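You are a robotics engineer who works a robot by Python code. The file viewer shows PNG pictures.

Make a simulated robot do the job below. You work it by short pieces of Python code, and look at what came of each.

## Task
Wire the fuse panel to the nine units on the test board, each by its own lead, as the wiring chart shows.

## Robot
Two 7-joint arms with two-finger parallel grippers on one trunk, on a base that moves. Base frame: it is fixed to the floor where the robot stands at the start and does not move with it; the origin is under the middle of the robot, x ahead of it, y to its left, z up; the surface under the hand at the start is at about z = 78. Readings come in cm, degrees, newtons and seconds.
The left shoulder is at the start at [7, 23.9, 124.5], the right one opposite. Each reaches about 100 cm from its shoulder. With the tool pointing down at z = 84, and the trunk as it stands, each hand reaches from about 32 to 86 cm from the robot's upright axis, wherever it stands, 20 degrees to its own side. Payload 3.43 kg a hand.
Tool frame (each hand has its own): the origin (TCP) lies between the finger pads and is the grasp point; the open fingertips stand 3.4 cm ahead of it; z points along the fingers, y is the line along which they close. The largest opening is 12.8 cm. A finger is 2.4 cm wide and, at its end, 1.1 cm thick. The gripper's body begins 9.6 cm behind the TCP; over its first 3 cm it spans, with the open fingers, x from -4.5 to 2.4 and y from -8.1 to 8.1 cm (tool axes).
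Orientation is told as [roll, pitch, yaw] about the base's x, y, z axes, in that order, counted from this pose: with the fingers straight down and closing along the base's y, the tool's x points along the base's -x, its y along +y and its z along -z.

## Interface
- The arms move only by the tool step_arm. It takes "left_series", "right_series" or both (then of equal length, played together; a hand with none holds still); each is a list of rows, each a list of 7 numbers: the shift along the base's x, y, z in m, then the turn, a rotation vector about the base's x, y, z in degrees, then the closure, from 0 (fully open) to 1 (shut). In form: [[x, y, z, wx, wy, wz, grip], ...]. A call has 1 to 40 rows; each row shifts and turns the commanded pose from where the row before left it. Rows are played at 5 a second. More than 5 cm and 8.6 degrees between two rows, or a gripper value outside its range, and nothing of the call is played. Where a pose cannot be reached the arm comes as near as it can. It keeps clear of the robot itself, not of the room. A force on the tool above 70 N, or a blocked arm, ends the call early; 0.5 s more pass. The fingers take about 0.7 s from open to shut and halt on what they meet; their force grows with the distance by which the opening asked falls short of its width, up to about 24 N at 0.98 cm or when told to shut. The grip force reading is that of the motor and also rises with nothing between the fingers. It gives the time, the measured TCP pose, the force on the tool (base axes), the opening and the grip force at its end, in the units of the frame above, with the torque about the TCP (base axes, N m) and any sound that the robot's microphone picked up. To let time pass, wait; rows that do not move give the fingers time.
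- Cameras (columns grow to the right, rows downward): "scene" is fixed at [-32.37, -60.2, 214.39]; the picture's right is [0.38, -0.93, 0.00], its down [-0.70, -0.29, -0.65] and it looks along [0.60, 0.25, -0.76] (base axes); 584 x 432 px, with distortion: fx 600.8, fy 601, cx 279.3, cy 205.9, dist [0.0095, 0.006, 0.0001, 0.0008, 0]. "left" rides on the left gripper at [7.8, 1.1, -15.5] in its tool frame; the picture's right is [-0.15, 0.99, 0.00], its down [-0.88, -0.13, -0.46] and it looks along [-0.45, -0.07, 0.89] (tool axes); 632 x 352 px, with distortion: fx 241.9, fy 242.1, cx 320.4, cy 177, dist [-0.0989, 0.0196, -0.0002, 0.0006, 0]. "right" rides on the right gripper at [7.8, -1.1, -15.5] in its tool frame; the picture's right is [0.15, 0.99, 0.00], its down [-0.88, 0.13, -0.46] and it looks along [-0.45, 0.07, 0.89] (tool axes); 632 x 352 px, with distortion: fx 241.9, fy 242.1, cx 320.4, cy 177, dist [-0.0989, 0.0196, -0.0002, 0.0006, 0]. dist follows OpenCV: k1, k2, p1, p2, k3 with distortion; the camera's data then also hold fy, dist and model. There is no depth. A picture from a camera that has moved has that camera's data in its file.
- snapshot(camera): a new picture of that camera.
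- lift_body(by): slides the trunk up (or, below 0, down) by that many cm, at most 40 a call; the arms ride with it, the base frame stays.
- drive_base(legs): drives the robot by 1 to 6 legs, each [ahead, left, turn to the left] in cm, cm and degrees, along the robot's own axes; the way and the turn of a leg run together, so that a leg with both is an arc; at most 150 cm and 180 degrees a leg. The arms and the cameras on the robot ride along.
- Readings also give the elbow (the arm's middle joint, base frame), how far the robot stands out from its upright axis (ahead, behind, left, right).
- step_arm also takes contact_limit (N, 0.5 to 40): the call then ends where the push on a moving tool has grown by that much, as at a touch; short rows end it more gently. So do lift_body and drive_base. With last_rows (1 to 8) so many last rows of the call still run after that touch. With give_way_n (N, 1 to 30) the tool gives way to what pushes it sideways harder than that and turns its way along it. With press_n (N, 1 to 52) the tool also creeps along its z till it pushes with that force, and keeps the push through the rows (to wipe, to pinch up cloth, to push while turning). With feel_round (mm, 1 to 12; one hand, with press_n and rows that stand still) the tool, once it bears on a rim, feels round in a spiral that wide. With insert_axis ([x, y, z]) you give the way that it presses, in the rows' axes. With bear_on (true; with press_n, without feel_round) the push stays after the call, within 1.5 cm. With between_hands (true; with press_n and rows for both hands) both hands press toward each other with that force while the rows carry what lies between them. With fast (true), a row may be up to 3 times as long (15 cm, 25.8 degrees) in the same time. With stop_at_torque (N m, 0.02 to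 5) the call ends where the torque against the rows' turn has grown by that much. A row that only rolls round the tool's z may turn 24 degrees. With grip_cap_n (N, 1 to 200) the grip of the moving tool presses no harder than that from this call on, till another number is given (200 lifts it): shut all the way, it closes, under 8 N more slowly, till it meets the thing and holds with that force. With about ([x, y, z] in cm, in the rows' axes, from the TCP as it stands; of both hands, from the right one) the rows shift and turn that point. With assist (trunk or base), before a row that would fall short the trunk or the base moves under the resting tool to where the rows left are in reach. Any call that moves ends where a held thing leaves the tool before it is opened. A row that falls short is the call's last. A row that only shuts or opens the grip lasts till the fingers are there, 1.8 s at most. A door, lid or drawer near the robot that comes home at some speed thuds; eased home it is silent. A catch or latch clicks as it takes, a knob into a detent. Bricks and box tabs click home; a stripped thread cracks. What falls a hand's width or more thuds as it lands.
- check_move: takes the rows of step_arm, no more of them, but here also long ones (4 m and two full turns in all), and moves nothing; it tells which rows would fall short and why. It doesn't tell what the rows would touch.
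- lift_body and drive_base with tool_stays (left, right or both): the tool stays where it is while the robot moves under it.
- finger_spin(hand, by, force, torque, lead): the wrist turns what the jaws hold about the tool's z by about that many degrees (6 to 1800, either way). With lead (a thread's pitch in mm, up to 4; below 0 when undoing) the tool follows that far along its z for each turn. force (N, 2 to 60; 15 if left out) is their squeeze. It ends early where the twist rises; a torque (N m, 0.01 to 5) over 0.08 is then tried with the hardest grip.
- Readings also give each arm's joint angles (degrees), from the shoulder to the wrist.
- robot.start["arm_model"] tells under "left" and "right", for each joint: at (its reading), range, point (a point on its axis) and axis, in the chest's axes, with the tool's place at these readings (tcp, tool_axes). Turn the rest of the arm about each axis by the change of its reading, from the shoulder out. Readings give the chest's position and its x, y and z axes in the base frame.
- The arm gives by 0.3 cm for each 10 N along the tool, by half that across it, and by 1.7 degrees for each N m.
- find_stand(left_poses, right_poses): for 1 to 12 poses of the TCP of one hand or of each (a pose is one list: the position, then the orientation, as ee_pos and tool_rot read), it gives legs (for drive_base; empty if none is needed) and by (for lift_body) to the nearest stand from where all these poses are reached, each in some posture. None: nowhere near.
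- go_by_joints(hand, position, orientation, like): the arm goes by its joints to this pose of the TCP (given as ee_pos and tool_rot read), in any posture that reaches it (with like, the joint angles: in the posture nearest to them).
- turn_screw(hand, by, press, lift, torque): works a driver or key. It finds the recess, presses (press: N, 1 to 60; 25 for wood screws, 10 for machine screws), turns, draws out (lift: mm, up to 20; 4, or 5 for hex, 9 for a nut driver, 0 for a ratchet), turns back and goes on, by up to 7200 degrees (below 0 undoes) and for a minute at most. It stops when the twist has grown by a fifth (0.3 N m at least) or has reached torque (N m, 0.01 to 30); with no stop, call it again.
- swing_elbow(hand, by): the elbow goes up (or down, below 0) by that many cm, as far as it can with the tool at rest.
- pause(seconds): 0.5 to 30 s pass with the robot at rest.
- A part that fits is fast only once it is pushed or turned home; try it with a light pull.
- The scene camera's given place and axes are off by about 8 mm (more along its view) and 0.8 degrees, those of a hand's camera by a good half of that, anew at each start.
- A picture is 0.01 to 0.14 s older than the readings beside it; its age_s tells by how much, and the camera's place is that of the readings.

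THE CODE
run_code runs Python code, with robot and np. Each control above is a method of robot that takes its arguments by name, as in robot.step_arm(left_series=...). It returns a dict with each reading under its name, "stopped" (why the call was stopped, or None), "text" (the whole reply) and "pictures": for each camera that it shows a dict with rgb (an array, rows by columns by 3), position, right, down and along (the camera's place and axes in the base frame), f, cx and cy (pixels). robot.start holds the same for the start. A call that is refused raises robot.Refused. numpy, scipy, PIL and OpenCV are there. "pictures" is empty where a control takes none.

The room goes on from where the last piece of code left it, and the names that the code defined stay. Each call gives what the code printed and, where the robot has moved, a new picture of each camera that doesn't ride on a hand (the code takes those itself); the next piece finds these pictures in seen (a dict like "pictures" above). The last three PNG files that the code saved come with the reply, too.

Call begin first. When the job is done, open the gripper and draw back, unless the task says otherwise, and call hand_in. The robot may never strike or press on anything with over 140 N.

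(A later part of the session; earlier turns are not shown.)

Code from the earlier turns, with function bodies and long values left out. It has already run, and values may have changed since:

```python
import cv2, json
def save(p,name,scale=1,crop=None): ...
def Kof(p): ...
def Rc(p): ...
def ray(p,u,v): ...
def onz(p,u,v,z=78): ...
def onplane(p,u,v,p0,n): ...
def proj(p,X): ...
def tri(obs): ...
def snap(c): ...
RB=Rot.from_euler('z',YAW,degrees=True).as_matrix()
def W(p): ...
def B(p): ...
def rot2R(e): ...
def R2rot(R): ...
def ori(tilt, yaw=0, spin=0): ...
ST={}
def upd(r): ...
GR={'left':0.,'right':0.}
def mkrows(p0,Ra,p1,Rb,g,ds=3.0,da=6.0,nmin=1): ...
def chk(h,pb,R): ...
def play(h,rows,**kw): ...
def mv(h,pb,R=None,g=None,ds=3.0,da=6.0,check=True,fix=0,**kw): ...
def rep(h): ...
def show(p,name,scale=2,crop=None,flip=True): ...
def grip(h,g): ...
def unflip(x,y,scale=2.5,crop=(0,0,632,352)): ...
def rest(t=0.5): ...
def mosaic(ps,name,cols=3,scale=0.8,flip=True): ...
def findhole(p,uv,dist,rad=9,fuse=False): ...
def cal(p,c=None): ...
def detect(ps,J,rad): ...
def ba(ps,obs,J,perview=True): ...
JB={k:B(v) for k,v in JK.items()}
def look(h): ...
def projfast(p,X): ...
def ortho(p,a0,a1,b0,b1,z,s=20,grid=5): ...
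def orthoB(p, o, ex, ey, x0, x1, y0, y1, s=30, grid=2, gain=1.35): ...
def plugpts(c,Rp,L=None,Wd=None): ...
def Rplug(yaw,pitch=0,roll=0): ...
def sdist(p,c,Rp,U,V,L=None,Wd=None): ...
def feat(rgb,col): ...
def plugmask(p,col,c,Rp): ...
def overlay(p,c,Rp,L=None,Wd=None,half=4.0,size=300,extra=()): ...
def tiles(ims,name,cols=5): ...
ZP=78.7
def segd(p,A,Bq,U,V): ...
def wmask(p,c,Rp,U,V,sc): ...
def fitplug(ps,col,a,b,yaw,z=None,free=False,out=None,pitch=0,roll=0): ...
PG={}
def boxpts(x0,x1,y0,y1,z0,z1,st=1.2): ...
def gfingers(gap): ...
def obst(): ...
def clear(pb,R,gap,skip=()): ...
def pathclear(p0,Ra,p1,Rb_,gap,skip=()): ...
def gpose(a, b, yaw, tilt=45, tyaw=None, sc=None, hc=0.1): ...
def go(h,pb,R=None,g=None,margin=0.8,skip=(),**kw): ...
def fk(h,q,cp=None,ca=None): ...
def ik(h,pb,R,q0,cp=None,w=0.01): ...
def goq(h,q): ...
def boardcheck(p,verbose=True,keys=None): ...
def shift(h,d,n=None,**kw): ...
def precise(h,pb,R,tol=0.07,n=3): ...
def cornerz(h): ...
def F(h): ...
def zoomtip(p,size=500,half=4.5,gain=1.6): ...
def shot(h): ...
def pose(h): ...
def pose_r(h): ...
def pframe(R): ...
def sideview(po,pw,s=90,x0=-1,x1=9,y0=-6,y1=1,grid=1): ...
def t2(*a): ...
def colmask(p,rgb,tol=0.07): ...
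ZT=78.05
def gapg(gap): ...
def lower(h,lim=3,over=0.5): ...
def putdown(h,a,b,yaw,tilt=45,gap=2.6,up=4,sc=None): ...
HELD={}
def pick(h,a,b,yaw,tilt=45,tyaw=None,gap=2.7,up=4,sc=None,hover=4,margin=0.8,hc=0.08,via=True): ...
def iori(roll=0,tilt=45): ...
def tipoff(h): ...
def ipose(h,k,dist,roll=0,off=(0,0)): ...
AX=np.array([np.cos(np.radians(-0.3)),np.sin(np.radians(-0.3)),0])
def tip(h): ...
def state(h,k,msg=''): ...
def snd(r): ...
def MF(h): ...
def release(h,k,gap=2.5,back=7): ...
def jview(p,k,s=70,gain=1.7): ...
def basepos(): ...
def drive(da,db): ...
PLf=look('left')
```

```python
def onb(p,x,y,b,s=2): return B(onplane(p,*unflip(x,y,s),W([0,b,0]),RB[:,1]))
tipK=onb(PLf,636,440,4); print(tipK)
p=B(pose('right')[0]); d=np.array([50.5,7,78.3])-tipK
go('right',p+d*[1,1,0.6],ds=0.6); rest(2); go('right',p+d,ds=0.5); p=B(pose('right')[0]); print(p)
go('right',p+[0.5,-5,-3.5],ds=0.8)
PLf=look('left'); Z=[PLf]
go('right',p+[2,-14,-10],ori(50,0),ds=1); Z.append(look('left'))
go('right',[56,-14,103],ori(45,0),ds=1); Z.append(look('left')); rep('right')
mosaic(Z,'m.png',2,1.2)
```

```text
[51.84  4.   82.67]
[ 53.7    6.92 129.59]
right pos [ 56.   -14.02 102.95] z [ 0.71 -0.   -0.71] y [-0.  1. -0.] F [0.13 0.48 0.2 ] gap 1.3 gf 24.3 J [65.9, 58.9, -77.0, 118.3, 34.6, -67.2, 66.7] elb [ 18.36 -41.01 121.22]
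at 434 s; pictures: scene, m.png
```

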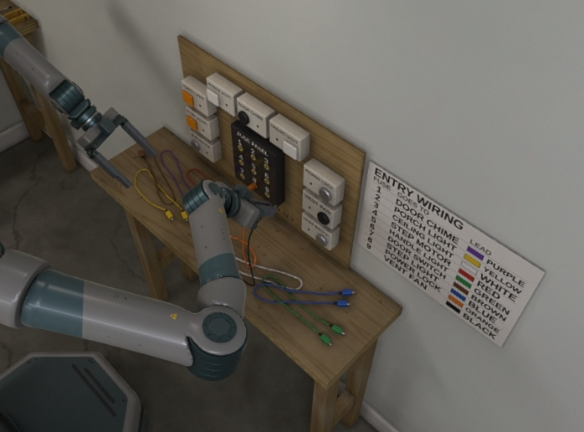

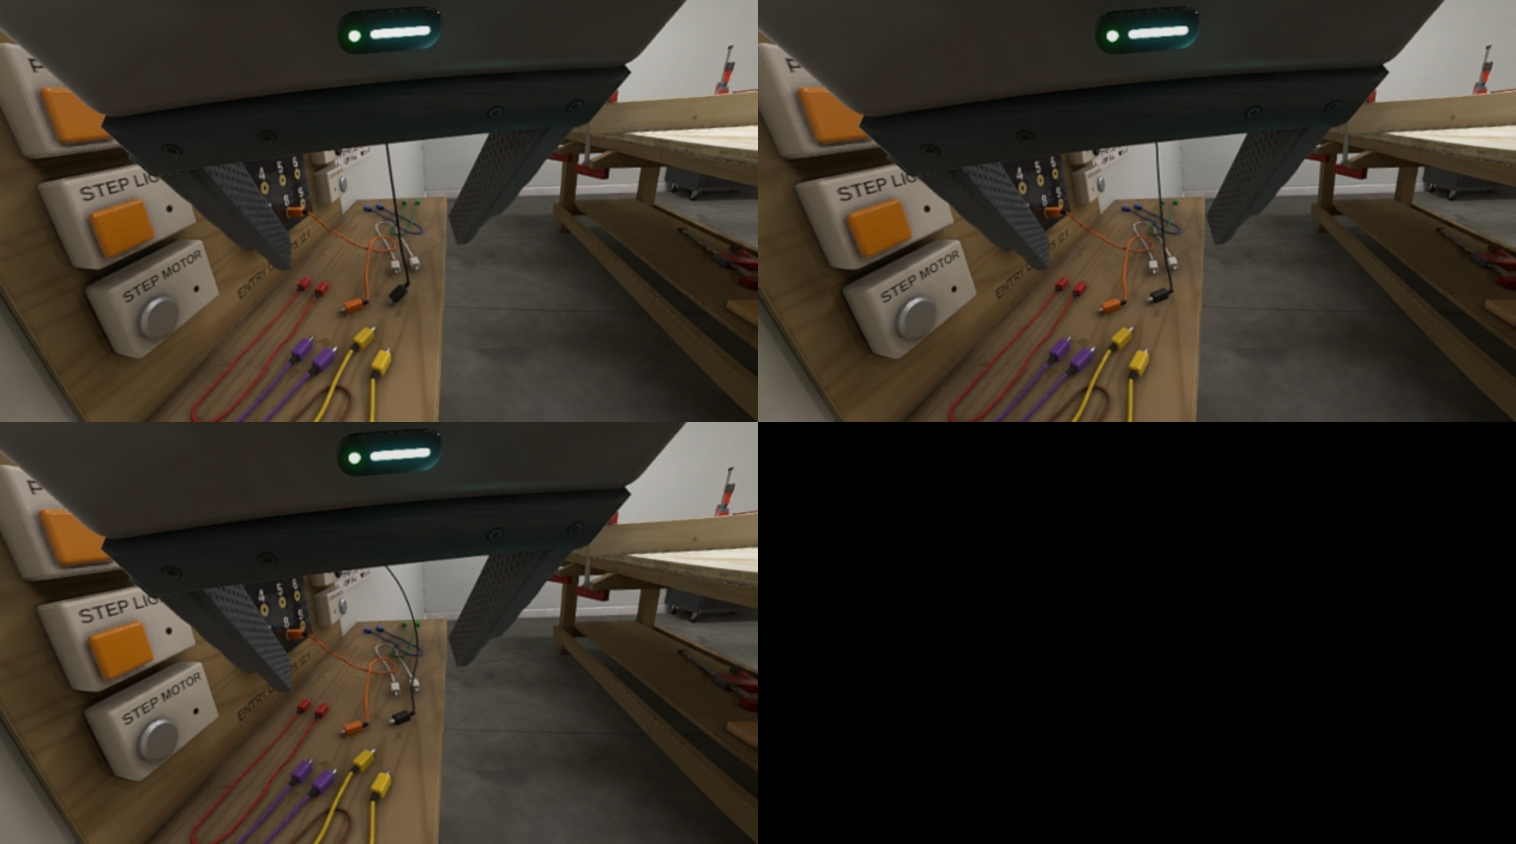

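```python
def hold(h,d=(0,0,0),n=3):
    r=upd(robot.step_arm(**{h+'_series':[list(RB@np.array(d,float)/100)+[0,0,0,GR[h]]]+[[0,0,0,0,0,0,GR[h]]]*n})); return r
def approach(h,k,roll=0,dist=2.2,off0=(0,0)):
    pb,R=ipose(h,k,dist,roll,off0); go(h,pb,R,ds=1.5,margin=0.5); precise(h,pb,R,0.12,1)
    P=look(h); ds=boardcheck(P)
    near=[v for kk,v in ds.items() if np.linalg.norm(JB[kk]-JB[k])<24 and np.linalg.norm(v)<0.5]
    off=np.median(near,0) if near else np.array(off0)
    e=tip(h)-JB[k]; print('offset',off,'tip',e)
    LAST[h]=(off,P); return off,P
LAST={}
def push(h,k,roll=0,fmax=20):
    off,P=LAST[h]
    e=tip(h)-JB[k]; shift(h,[-0.7-e[0],off[0]-e[1],off[1]-e[2]]); rest()
    P=look(h); ds=boardcheck(P,False); near=[v for kk,v in ds.items() if np.linalg.norm(JB[kk]-JB[k])<24 and np.linalg.norm(v)<0.5]
    if near: off=np.median(near,0)
    e=tip(h)-JB[k]; err=off-e[1:]; print('before entry',e,'err',err)
    if np.linalg.norm(err)>0.06: shift(h,[0,err[0],err[1]])
    r=upd(robot.step_arm(**{h+'_series':[list(RB@AX*(0.45-e[0])/100/10)+[0,0,0,1.0]]*10},contact_limit=4))
    hold(h); d=(tip(h)-JB[k]); print('entry',bool(r['stopped']),d,MF(h))
    if d[0]<0.12: print('did not enter'); return False
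    return seat(h,k,fmax)
def seat(h,k,fmax=20):
    snapd=False; log=[]
    for i in range(16):
        f=MF(h); lat=np.array([0,f[1],f[2]]); lat=np.where(abs(lat)>1.5,np.clip(lat/90,-.05,.05),0)
        r=hold(h,AX*(0.25 if f[0]>-7 else 0.15)+lat); f=MF(h); d=tip(h)-JB[k]
        log.append('%.2f:%.1f%s'%(d[0],f[0],'*'+r['heard'] if r.get('heard') else ''))
        if r.get('heard') and 'snap' in r['heard']: snapd=True
        if snapd and f[0]<-10: break
        if f[0]<-fmax or d[0]>1.7: break
    print(' '.join(log),'lat',f[1:],'tip',d)
    if not snapd: print('NO SNAP'); return False
    log=[]
    for i in range(8):
        f=MF(h); r=hold(h,-AX*(0.25 if f[0]<-6 else 0.13)); f=MF(h); log.append('%.2f:%.1f%s'%((tip(h)-JB[k])[0],f[0],'*'+r['heard'] if r.get('heard') else ''))
        if f[0]>0.6: break
    print('pull',' '.join(log)); hold(h,AX*0.08,1)
    return True
go('right',[55,-6,96],ori(45,0),ds=1.2)
off,P=approach('right','9'); show(P,'right.png',2); rep('right')
```

```text
jack offsets 4(-0.10,-0.02) 7(-0.11,-0.01) steplight(-0.07,-0.05) motor(-0.09,-0.03) fan(-0.07,-0.02) switch(-0.07,0.01)
offset [-0.09 -0.01] tip [-2.15 -0.17  0.04]
right pos [60.58 -3.68 93.19] z [ 0.71 -0.01 -0.71] y [ 0.01  1.   -0.  ] F [-0.57  0.63 -0.5 ] gap 1.3 gf 24.2 J [60.5, 41.5, -80.8, 105.2, 22.9, -67.9, 73.7] elb [ 25.35 -31.63 114.18]
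at 439 s; pictures: scene, right.png
```

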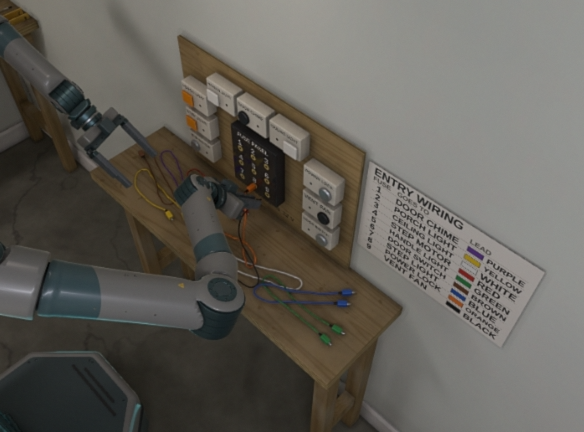

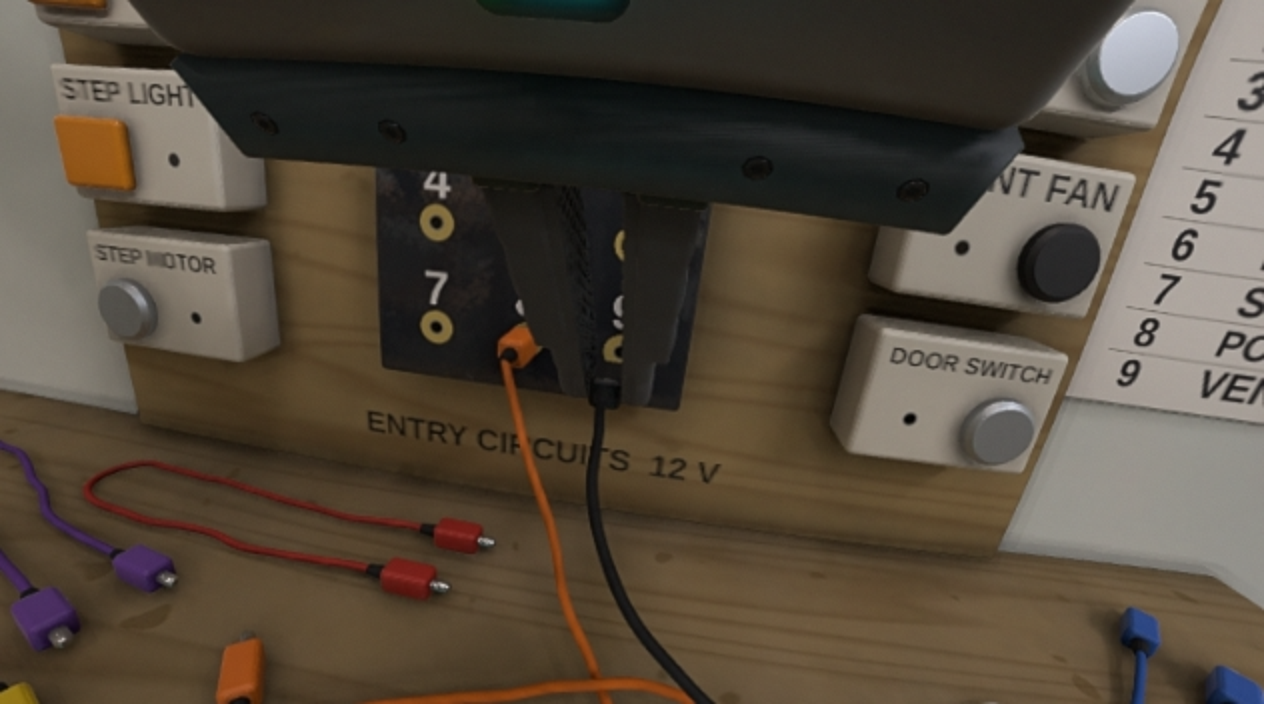

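```python
ok=push('right','9')
if ok: release('right','9')
P=look('right'); show(P,'right.png',2)
```

```text
before entry [-0.68  0.08  0.15] err [-0.11 -0.01]
entry False [ 0.16 -0.04 -0.03] [-3.6  -0.83  0.57]
0.34:-5.4 0.52:-8.4 0.65:-10.6 0.85:-10.4 0.93:-9.0*snap 0.97:-10.0 lat [-1.92  1.52] tip [ 0.97 -0.09 -0.09]
pull 1.09:-6.8 0.99:-0.3 1.01:3.8
released 9 F [-0.5  -0.09 -0.1 ]
at 457 s; pictures: scene, right.png
```

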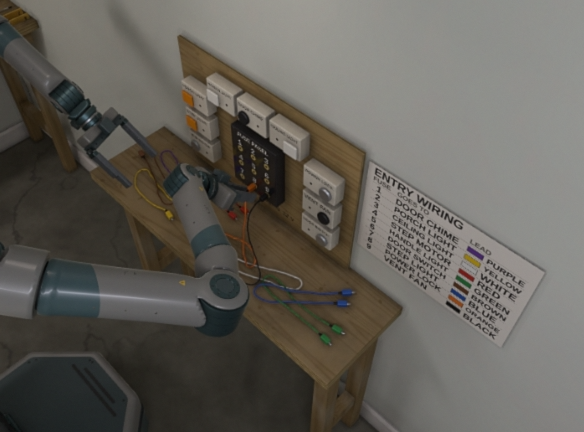

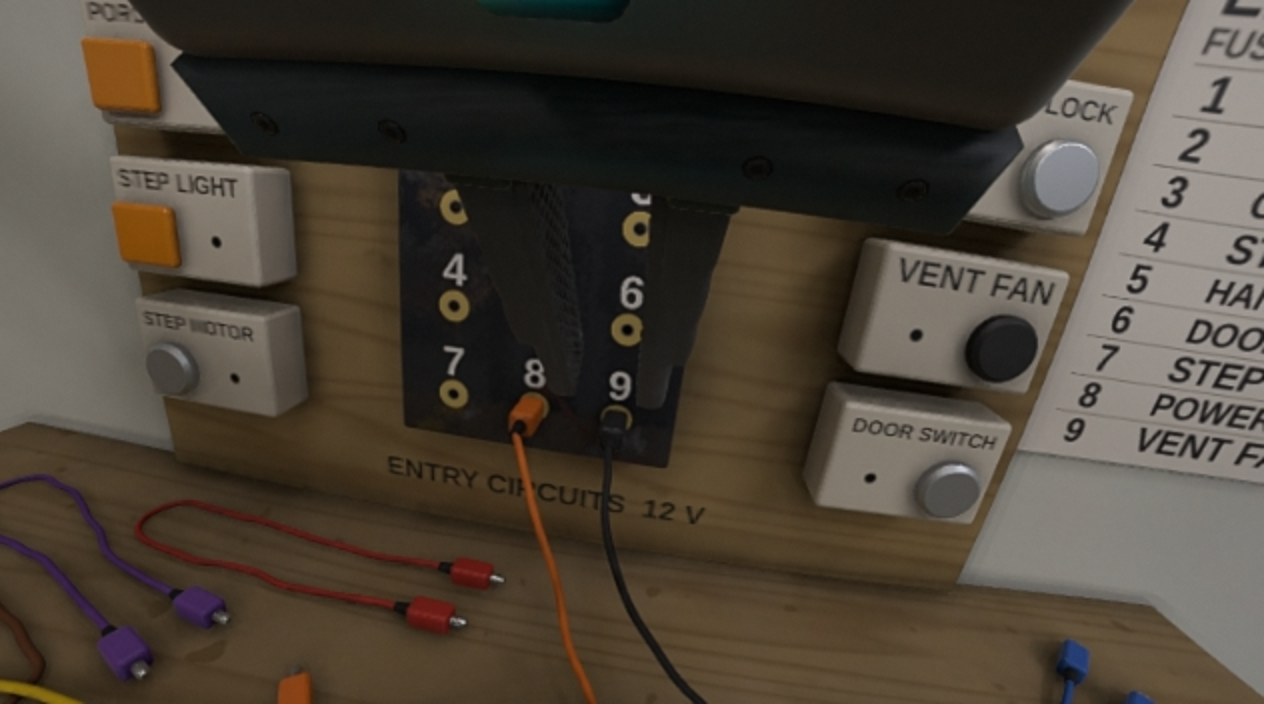

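```python
import inspect
def seat(h,k,fmax=20):
    snapd=False; log=[]
    for i in range(18):
        f=MF(h); lat=np.array([0,f[1],f[2]]); lat=np.where(abs(lat)>1.5,np.clip(lat/90,-.05,.05),0)
        r=hold(h,AX*(0.25 if f[0]>-7 else 0.15)+lat); f=MF(h); d=tip(h)-JB[k]
        log.append('%.2f:%.1f%s'%(d[0],f[0],'*'+r['heard'] if r.get('heard') else ''))
        if r.get('heard') and 'snap' in r['heard']: snapd=True
        if snapd and f[0]<-12: break
        if f[0]<-fmax or d[0]>1.7: break
    print(' '.join(log),'lat',f[1:],'tip',d)
    if not snapd: print('NO SNAP'); return False
    log=[]
    for i in range(9):
        f=MF(h); r=hold(h,-AX*(0.25 if f[0]<-7 else 0.15 if f[0]<-2 else 0.08)); f=MF(h); log.append('%.2f:%.1f%s'%((tip(h)-JB[k])[0],f[0],'*'+r['heard'] if r.get('heard') else ''))
        if f[0]>0.6: break
    print('pull',' '.join(log)); hold(h,AX*0.08,1)
    return True
def elbow(h,z=124):
    dz=z-ST[h+'_elbow'][2]
    if abs(dz)>4: upd(robot.swing_elbow(hand=h,by=float(dz)))
go('left',[46,50,104],ori(30,-40)); go('left',[44,64,100],ori(35,-60))
go('right',[50,0,102],ori(30,0),g=0.3); elbow('right')
go('right',[53,36,96],ori(20,30)); go('right',[56,41,90],ori(12,45)); rep('right')
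P=look('right'); o=[]; x=fitplug([P],'brown',*PG['N1'],out=o); print(x,PG['N1']); x2=fitplug([P],'brown',*PG['N2'],out=o); print(x2,PG['N2']); tiles(o,'o1.png')
pb,R=gpose(*x); print(clear(pb,R,2.3,('ftable',)),chk('right',pb,R)['text'])
```

```text
right pos [55.9  40.97 89.83] z [ 0.15  0.15 -0.98] y [-0.71  0.71  0.  ] F [-0.29  0.74  0.3 ] gap 9.01 gf 0.1 J [72.9, -15.9, -90.1, 46.2, 70.7, -70.3, 18.9] elb [ 33.78   9.01 118.62]
[58.64 45.16 74.38] [58.62 45.12 79.9 ]
[61.63 44.56 70.  ] [61.73 44.71 71.08]
(3.32, 'body:Lkn') every row is in reach
at 471 s; pictures: scene, o1.png
```

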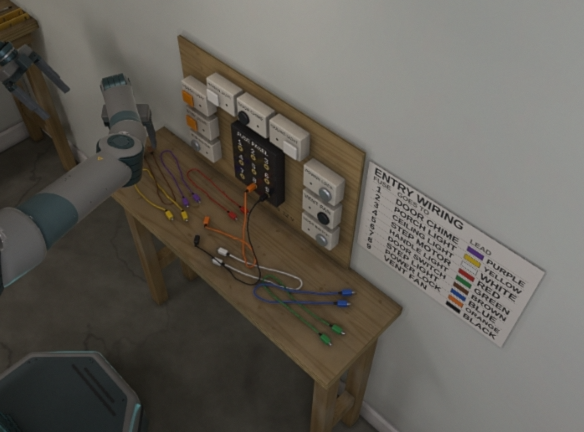

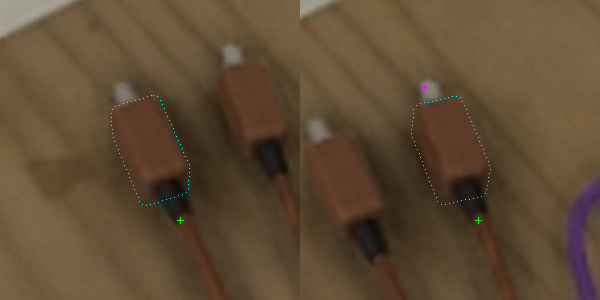

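```python
def zoomtip(p,size=500,half=4.5,gain=1.6):
    if 'cald' not in p: p=cal(p)
    c=p['tcp']+p['Rt']@np.array([0.3,0,3.0]); uv=proj(p,c); m=242/((c-p['position'])@p['along'])*half
    g=(np.arange(size)+.5)/size*2*m-m; V,U=np.meshgrid(uv[1]-g,uv[0]-g,indexing='ij')
    return np.clip(cv2.remap(p['rgb'],U.astype(np.float32),V.astype(np.float32),cv2.INTER_CUBIC)*float(gain),0,255).astype(np.uint8)
def look(h):
    rest(); p=cal(shot(h)); p['cald']=1; return p
ims=pick('right',58.64,45.12,77,gap=2.3,sc=-0.85,hover=4); tiles(ims,'o1.png')
go('right',[53,32,95],ori(45,45),ds=1.5,da=4)
go('right',[46,18,97],ori(45,15),ds=1.5,da=4)
go('right',[44,5,91],ori(45,10),ds=1.5,da=4); rep('right')
go('left',[48,42,100],ori(25,-60)); go('left',[51,27,93],ori(15,-70))
PLf=look('left'); show(PLf,'left.png',2); save(ortho(PLf,40,68,2,40,78.7,28),'o2.png')
```

```text
early touch 79.4352605159186
Traceback (most recent call last):
  File "code56", line 9, in <module>
    ims=pick('right',58.64,45.12,77,gap=2.3,sc=-0.85,hover=4); tiles(ims,'o1.png')
                                                               ~~~~~^^^^^^^^^^^^^^
  File "code15", line 51, in tiles
    h,w=ims[0].shape[:2];n=len(ims);cols=min(cols,n);M=np.zeros((h*((n+cols-1)//cols),w*cols,3),np.uint8)
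        ~~~^^^
TypeError: 'NoneType' object is not subscriptable
at 478 s; pictures: scene
```

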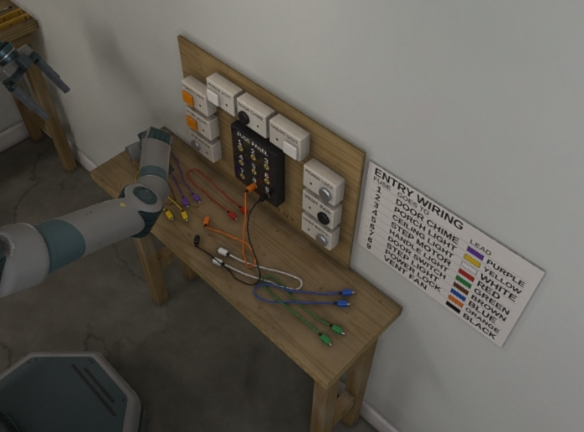

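```python
P=look('right'); rep('right'); tiles([zoomtip(P,600,5)],'o1.png'); show(look('left'),'left.png',2)
```

```text
right pos [58.18 42.82 82.69] z [ 0.16  0.69 -0.71] y [-0.97  0.22 -0.  ] F [-0.09  0.5   1.  ] gap 2.3 gf 0.0 J [57.9, -7.1, -78.3, 44.2, 85.3, -39.2, -42.1] elb [ 31.78   2.53 108.34]
at 479 s; pictures: scene, o1.png, left.png
```

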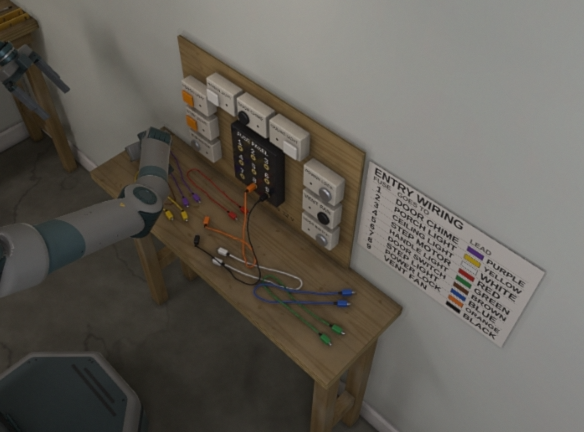

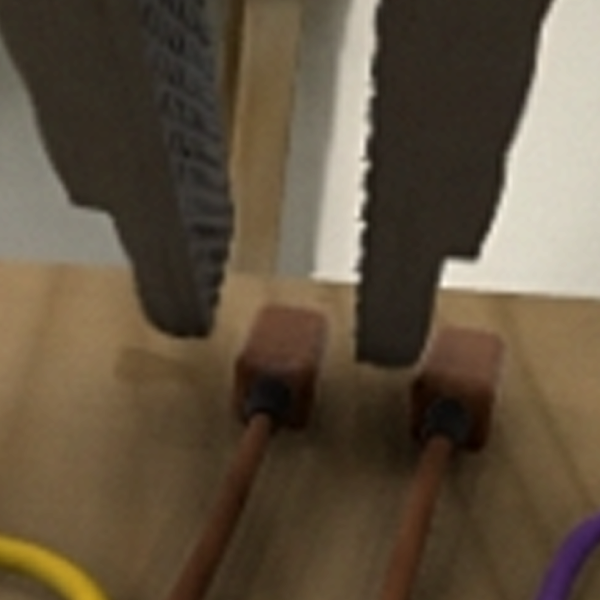

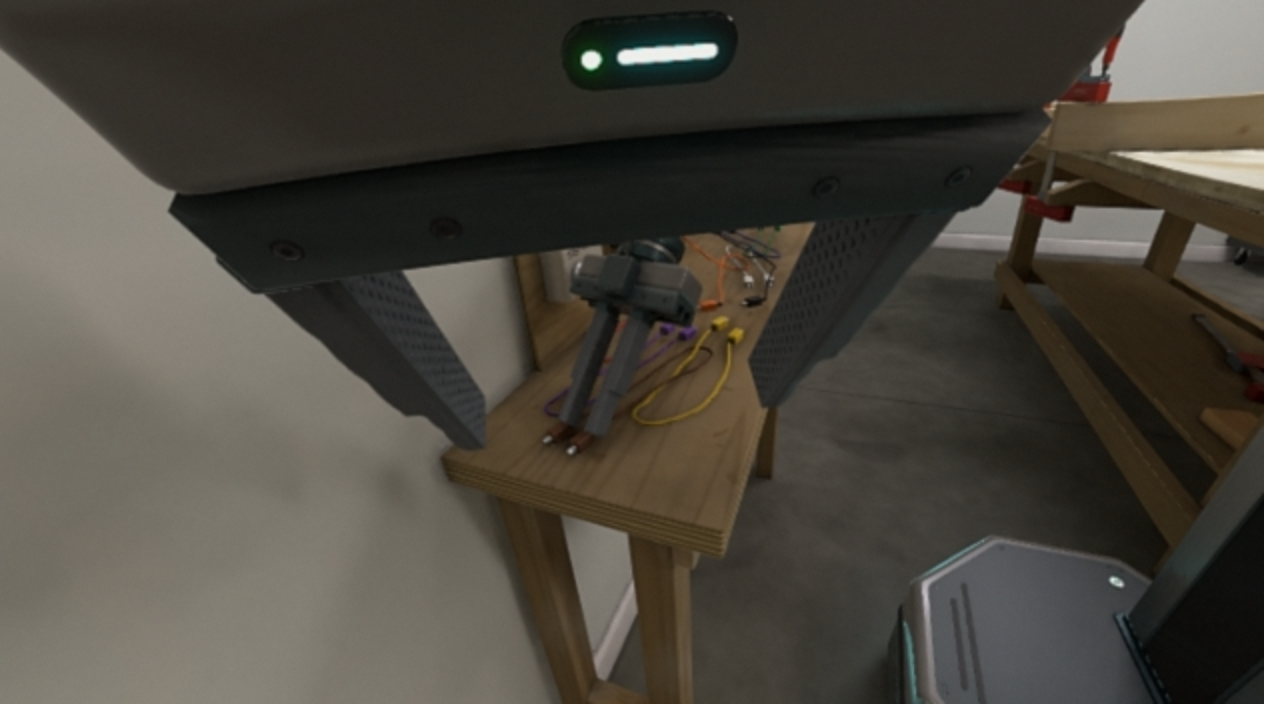

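```python
shift('right',[0,0,0.8])
ims=pick('right',58.40,45.18,77,gap=2.05,sc=-0.85,via=False)
if ims:
    tiles(ims,'o1.png')
    go('right',[53,32,95],ori(45,45),ds=1.5,da=4)
    go('right',[46,18,97],ori(45,15),ds=1.5,da=4)
    go('right',[45,5,91],ori(45,10),ds=1.5,da=4); rep('right')
    go('left',[48,42,100],ori(25,-60)); go('left',[51,27,93],ori(15,-70))
    PLf=look('left'); show(PLf,'left.png',2); save(ortho(PLf,40,68,2,40,78.7,28),'o2.png')
```

```text
early touch 79.50914274526632
at 484 s; pictures: scene
```

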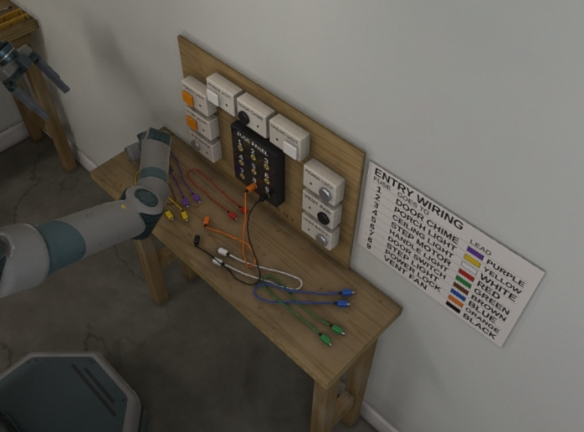

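```python
P=look('right'); rep('right'); print(ST['right_ft_torque'],MF('right')); tiles([zoomtip(P,600,5)],'o1.png')
o=[];print(fitplug([P],'brown',58.6,45.1,77,out=o),fitplug([P],'brown',61.7,44.6,71,out=o))
p,R=pose('right');Rb=RB.T@R
print('pad mid corner',B(p)+1.2*Rb[:,0]+3.4*Rb[:,2])
```

```text
right pos [57.81 42.83 82.61] z [ 0.16  0.69 -0.71] y [-0.97  0.22  0.  ] F [ 0.37  0.15 -0.8 ] gap 1.99 gf 0.0 J [57.5, -6.6, -77.8, 45.4, 84.6, -39.4, -41.4] elb [ 31.36   1.95 107.97]
[-0.03, -0.01, 0.0] [0.21 0.26 0.1 ]
[58.41 45.12 79.84] [61.47 44.56 70.49]
pad mid corner [58.15 44.36 79.36]
at 485 s; pictures: scene, o1.png
```

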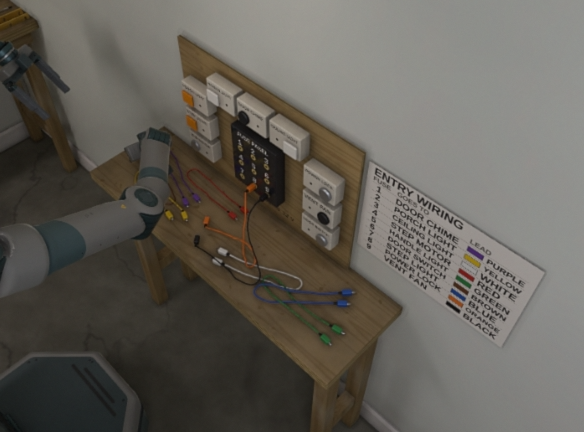

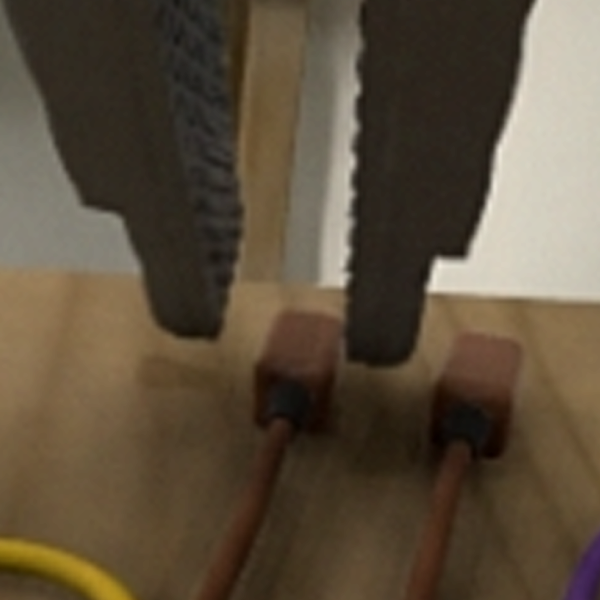

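```python
def descend(h,lim=4,over=0.45):
    for i in range(4):
        cz=cornerz(h); d=cz-ZT+over; n=int(max(4,d/0.15))
        r=upd(robot.step_arm(**{h+'_series':[[0,0,-d/100/n,0,0,0,GR[h]]]*n},contact_limit=lim)); cz=cornerz(h)
        if cz<ZT+0.22: return True
        hold(h); print('stop at',round(cz,2),MF(h))
        if MF(h)[2]>1.2: return False
    return False
def pick(h,a,b,yaw,tilt=45,tyaw=None,gap=2.5,up=4,sc=None,hover=4,margin=0.8,hc=0.08,via=True):
    if sc is None and tilt==45: sc=-0.85
    pb,R=gpose(a,b,yaw,tilt,tyaw,sc)
    if abs(ST[h+'_finger_gap']-gap)>0.2: grip(h,gapg(gap))
    if via: go(h,pb+[0,0,hover],R,margin=margin)
    go(h,pb+[0,0,1.9],R,skip=('ftable',),margin=margin); e=precise(h,pb+[0,0,1.9],R,0.1,2)
    t=descend(h); cz=cornerz(h); print('touch',t,round(cz,2),'xy err',(B(pose(h)[0])-pb)[:2])
    if not t: tiles([zoomtip(look(h),600,5)],'o1.png'); raise RuntimeError('blocked above bench')
    return close(h,a,b,tilt,up,hc)
def close(h,a,b,tilt=45,up=4,hc=0.08):
    shift(h,[0,0,hc]); P0=shot(h); ps=[pose(h)]
    grip(h,gapg(1.7)); ps.append(pose(h)); grip(h,1.0); rest(); P1=shot(h); ps.append(pose(h))
    Fm=pframe(P1['Rt']) if tilt==45 else np.eye(3); c=(np.array([a,b,ZP])-B(np.mean([q[0] for q in ps],0)))@Fm
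    HELD[h]=c; print('gap',ST[h+'_finger_gap'],'plug centre in hand',c,'corner',round(cornerz(h),2))
    if not 1.15<ST[h+'_finger_gap']<1.45: tiles([zoomtip(p,500) for p in(P0,P1)],'o1.png'); raise RuntimeError('odd gap')
    if up: shift(h,[0,0,up]); print('gap after lift',ST[h+'_finger_gap'],'F',F(h))
    P2=look(h); return [zoomtip(p,330) for p in(P0,P1,P2)]
shift('right',[0.1,0,0])
t=descend('right'); print(t,cornerz('right'))
if t:
    ims=close('right',58.45,45.13); tiles(ims,'o1.png')
    go('right',[53,32,95],ori(45,45),ds=1.5,da=4)
    go('right',[46,18,97],ori(45,15),ds=1.5,da=4)
    go('right',[45,5,91],ori(45,10),ds=1.5,da=4); rep('right')
    go('left',[48,42,100],ori(25,-60)); go('left',[51,27,93],ori(15,-70))
    PLf=look('left'); show(PLf,'left.png',2); save(ortho(PLf,40,68,2,40,78.7,28),'o2.png')
```

```text
True 78.1159999751905
gap 1.27 plug centre in hand [ 2.41  0.03 -2.61] corner 78.05
gap after lift 1.27 F [-0.24  0.87  0.1 ]
right pos [45.07  4.9  90.88] z [ 0.69  0.12 -0.71] y [-0.17  0.98 -0.  ] F [-0.24  0.34 -0.1 ] gap 1.27 gf 24.4 J [39.8, 38.9, -70.4, 127.2, 9.4, -81.6, 67.2] elb [ 18.75 -30.6  103.92]
at 506 s; pictures: scene, o1.png, left.png, o2.png
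```

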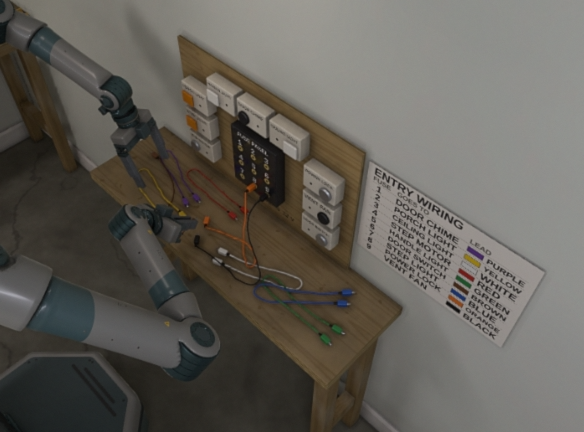

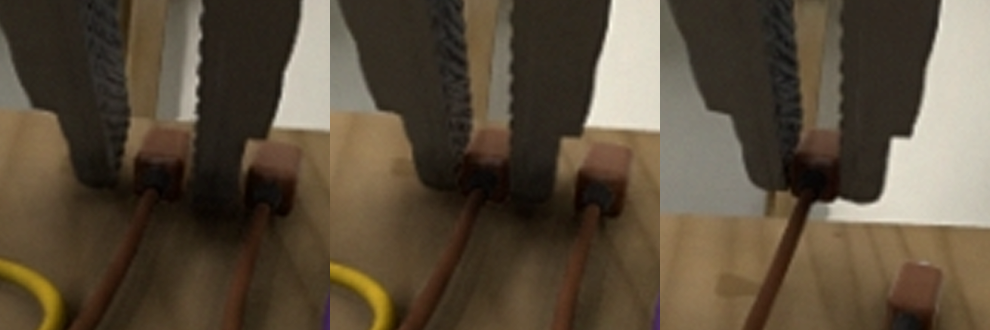

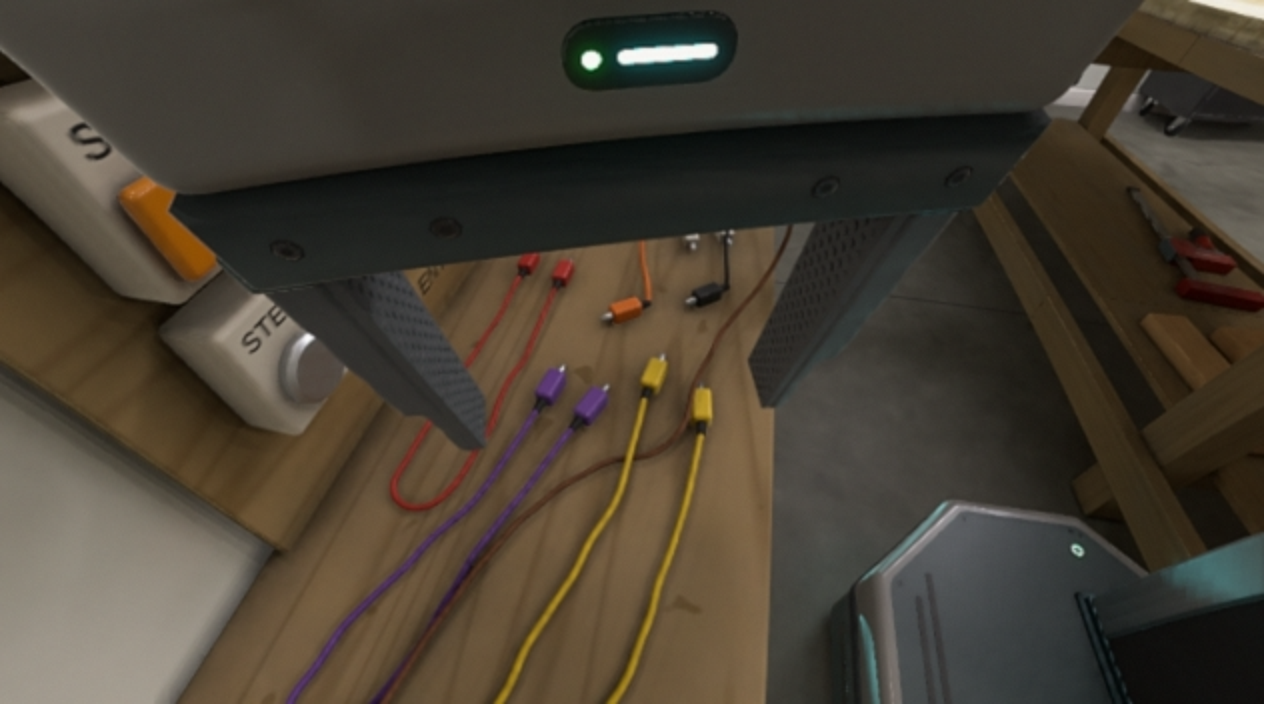

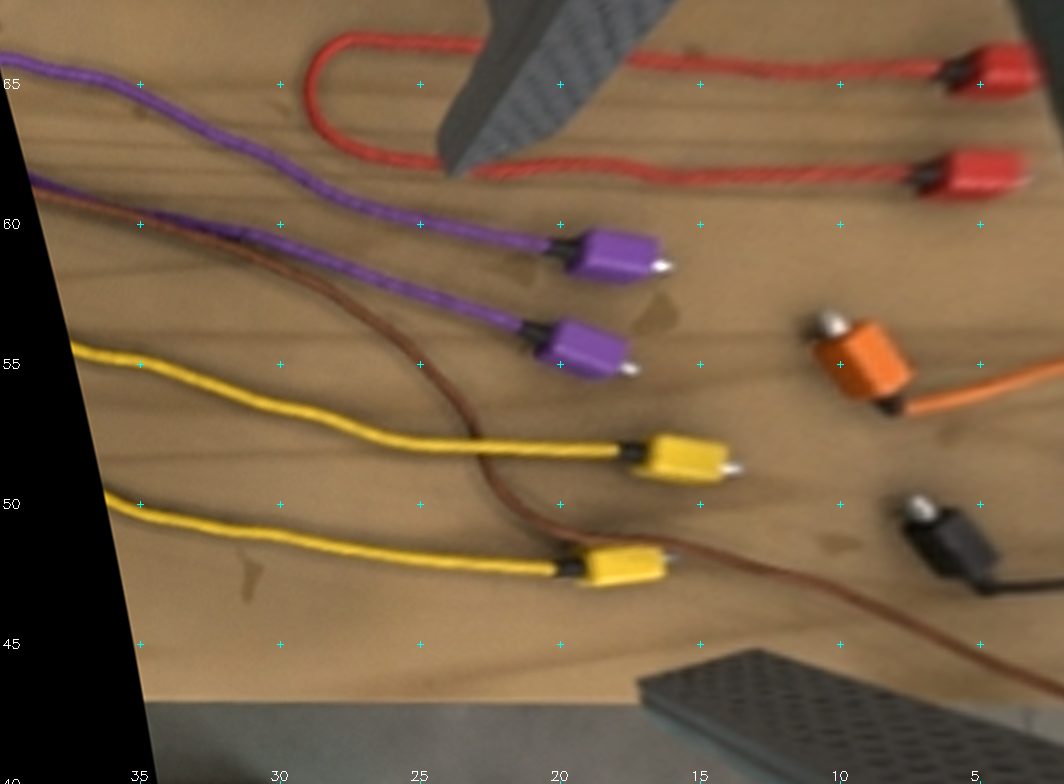

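```python
x=fitplug([PLf],'yellow',51.6,15.5,-97); print(x)
go('right',[45,1,90],ori(45,5),ds=1.5)
go('left',[51,22,92],ori(40,-90),g=gapg(2.5))
ims=pick('left',*x,up=5); tiles(ims,'o1.png')
go('left',[51,28,94],ori(45,-70),ds=1.5,da=4)
go('left',[50,42,92],ori(45,-35),ds=1.5,da=4)
PLf=look('left'); show(PLf,'left.png',2); rep('left')
```

```text
[  51.59   15.77 -102.42]
touch True 78.04 xy err [0.34 0.1 ]
gap 1.3 plug centre in hand [ 2.53 -0.18 -2.71] corner 78.17
gap after lift 1.3 F [-0.25 -0.74  1.1 ]
left pos [49.91 42.06 92.09] z [ 0.58 -0.4  -0.71] y [0.57 0.82 0.01] F [ 0.58 -0.1   0.1 ] gap 1.3 gf 24.0 J [64.7, 60.4, -93.5, 117.1, 34.4, -36.3, 45.7] elb [ 17.8   77.93 119.74]
at 525 s; pictures: scene, o1.png, left.png
```

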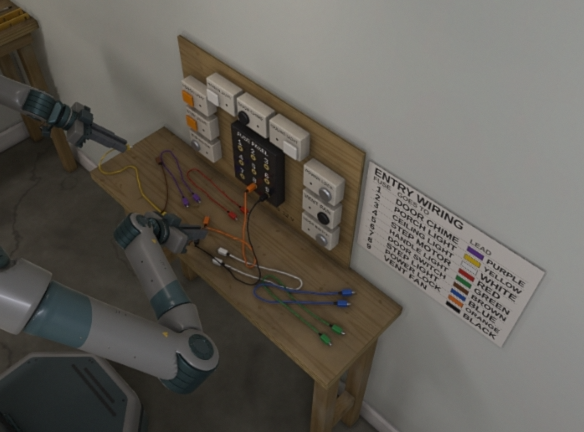

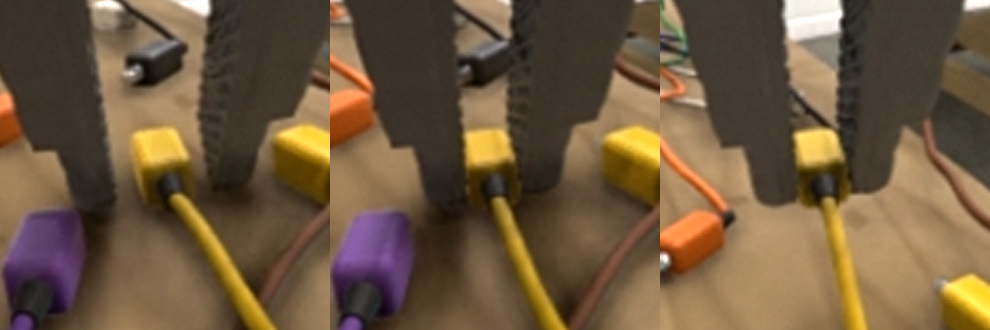

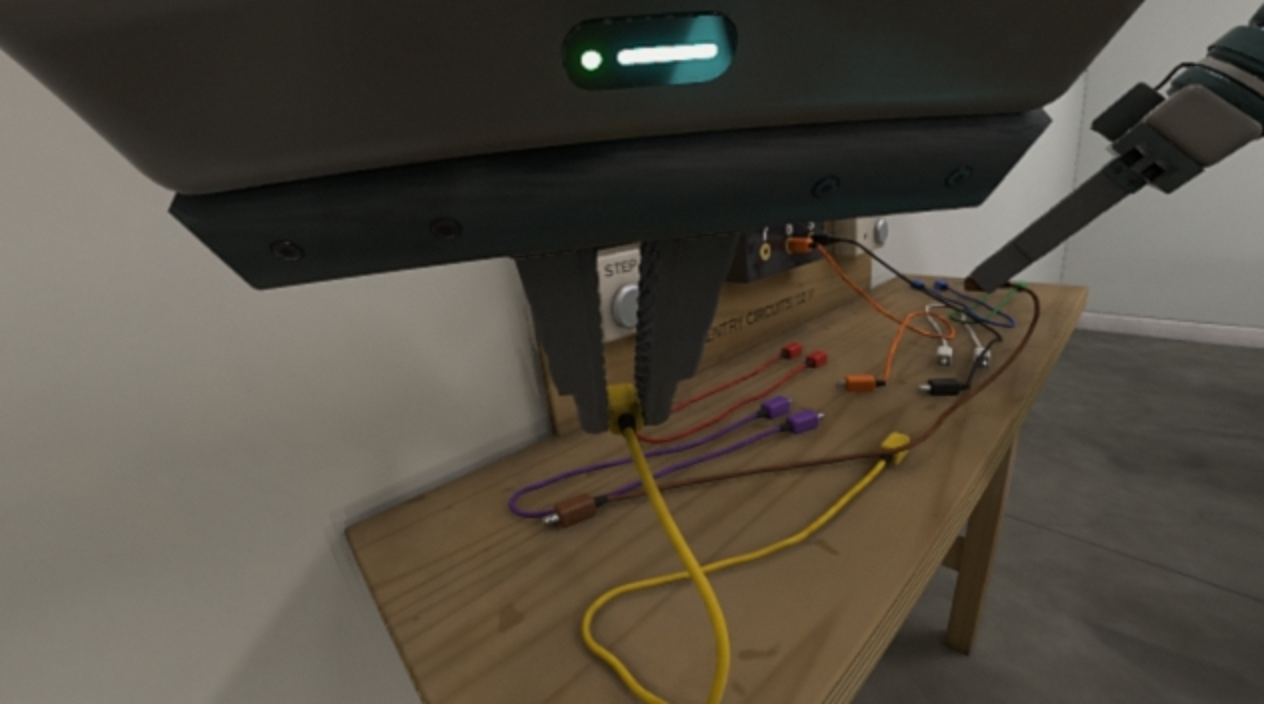

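```python
go('right',[52,0,98],ori(45,0),ds=1.2)
go('right',[53,-7,99],ori(45,0),ds=1.2)
putdown('left',57,44,-25,sc=-1.0,up=5)
go('left',[50,40,98],ori(10,-10),g=0.1)
PLf=look('left'); show(PLf,'left.png',2); save(ortho(PLf,38,72,6,53,78.7,28),'o2.png')
```

```text
touch True 78.1
at 540 s; pictures: scene, left.png, o2.png
```

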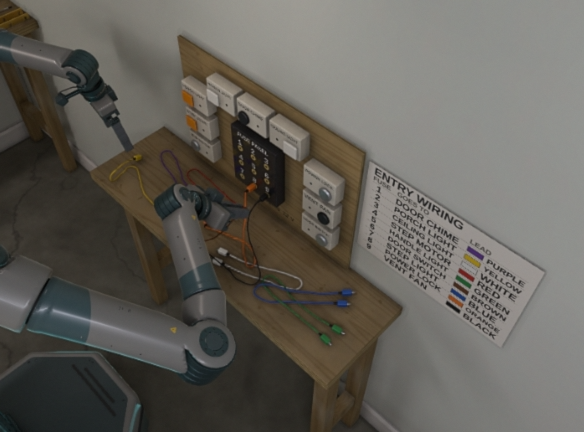

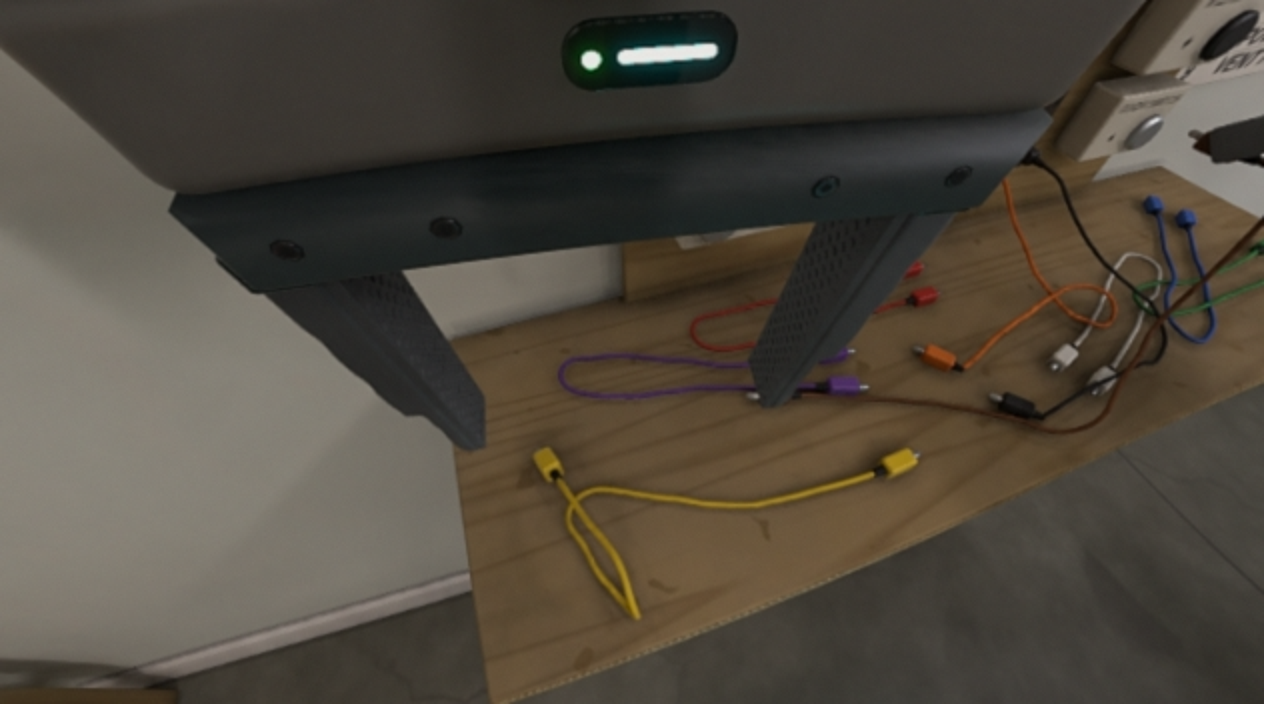

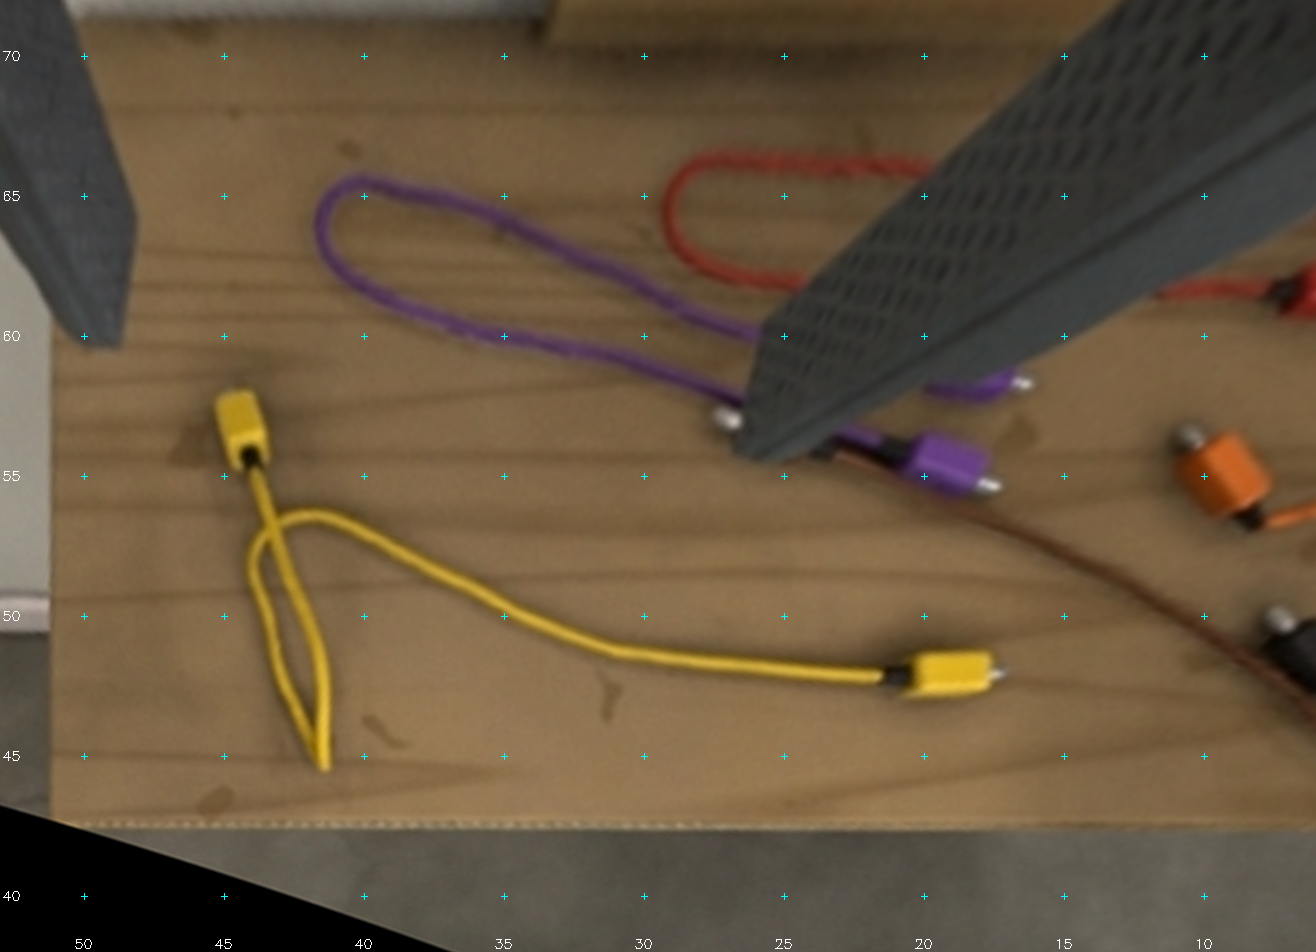

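```python
go('left',[52,22,100],ori(5,-20))
go('right',[54,-14,99],ori(45,0),ds=1.2)
go('right',[56,-19,95],ori(45,0),ds=1.2); elbow('right',122)
PLf=look('left'); save(ortho(PLf,40,68,-12,34,78.7,26),'o2.png')
off,P=approach('right','switch'); show(P,'right.png',2); rep('right')
```

```text
jack offsets 6(0.11,0.13)
offset [0.11 0.13] tip [-2.31  0.15  0.19]
right pos [ 60.26 -18.94  91.89] z [ 0.71 -0.   -0.71] y [0.01 1.   0.  ] F [ 0.32  0.02 -0.6 ] gap 1.27 gf 24.4 J [66.5, 57.0, -91.3, 101.4, 27.6, -47.7, 71.4] elb [ 19.42 -39.84 120.07]
at 551 s; pictures: scene, o2.png, right.png
```

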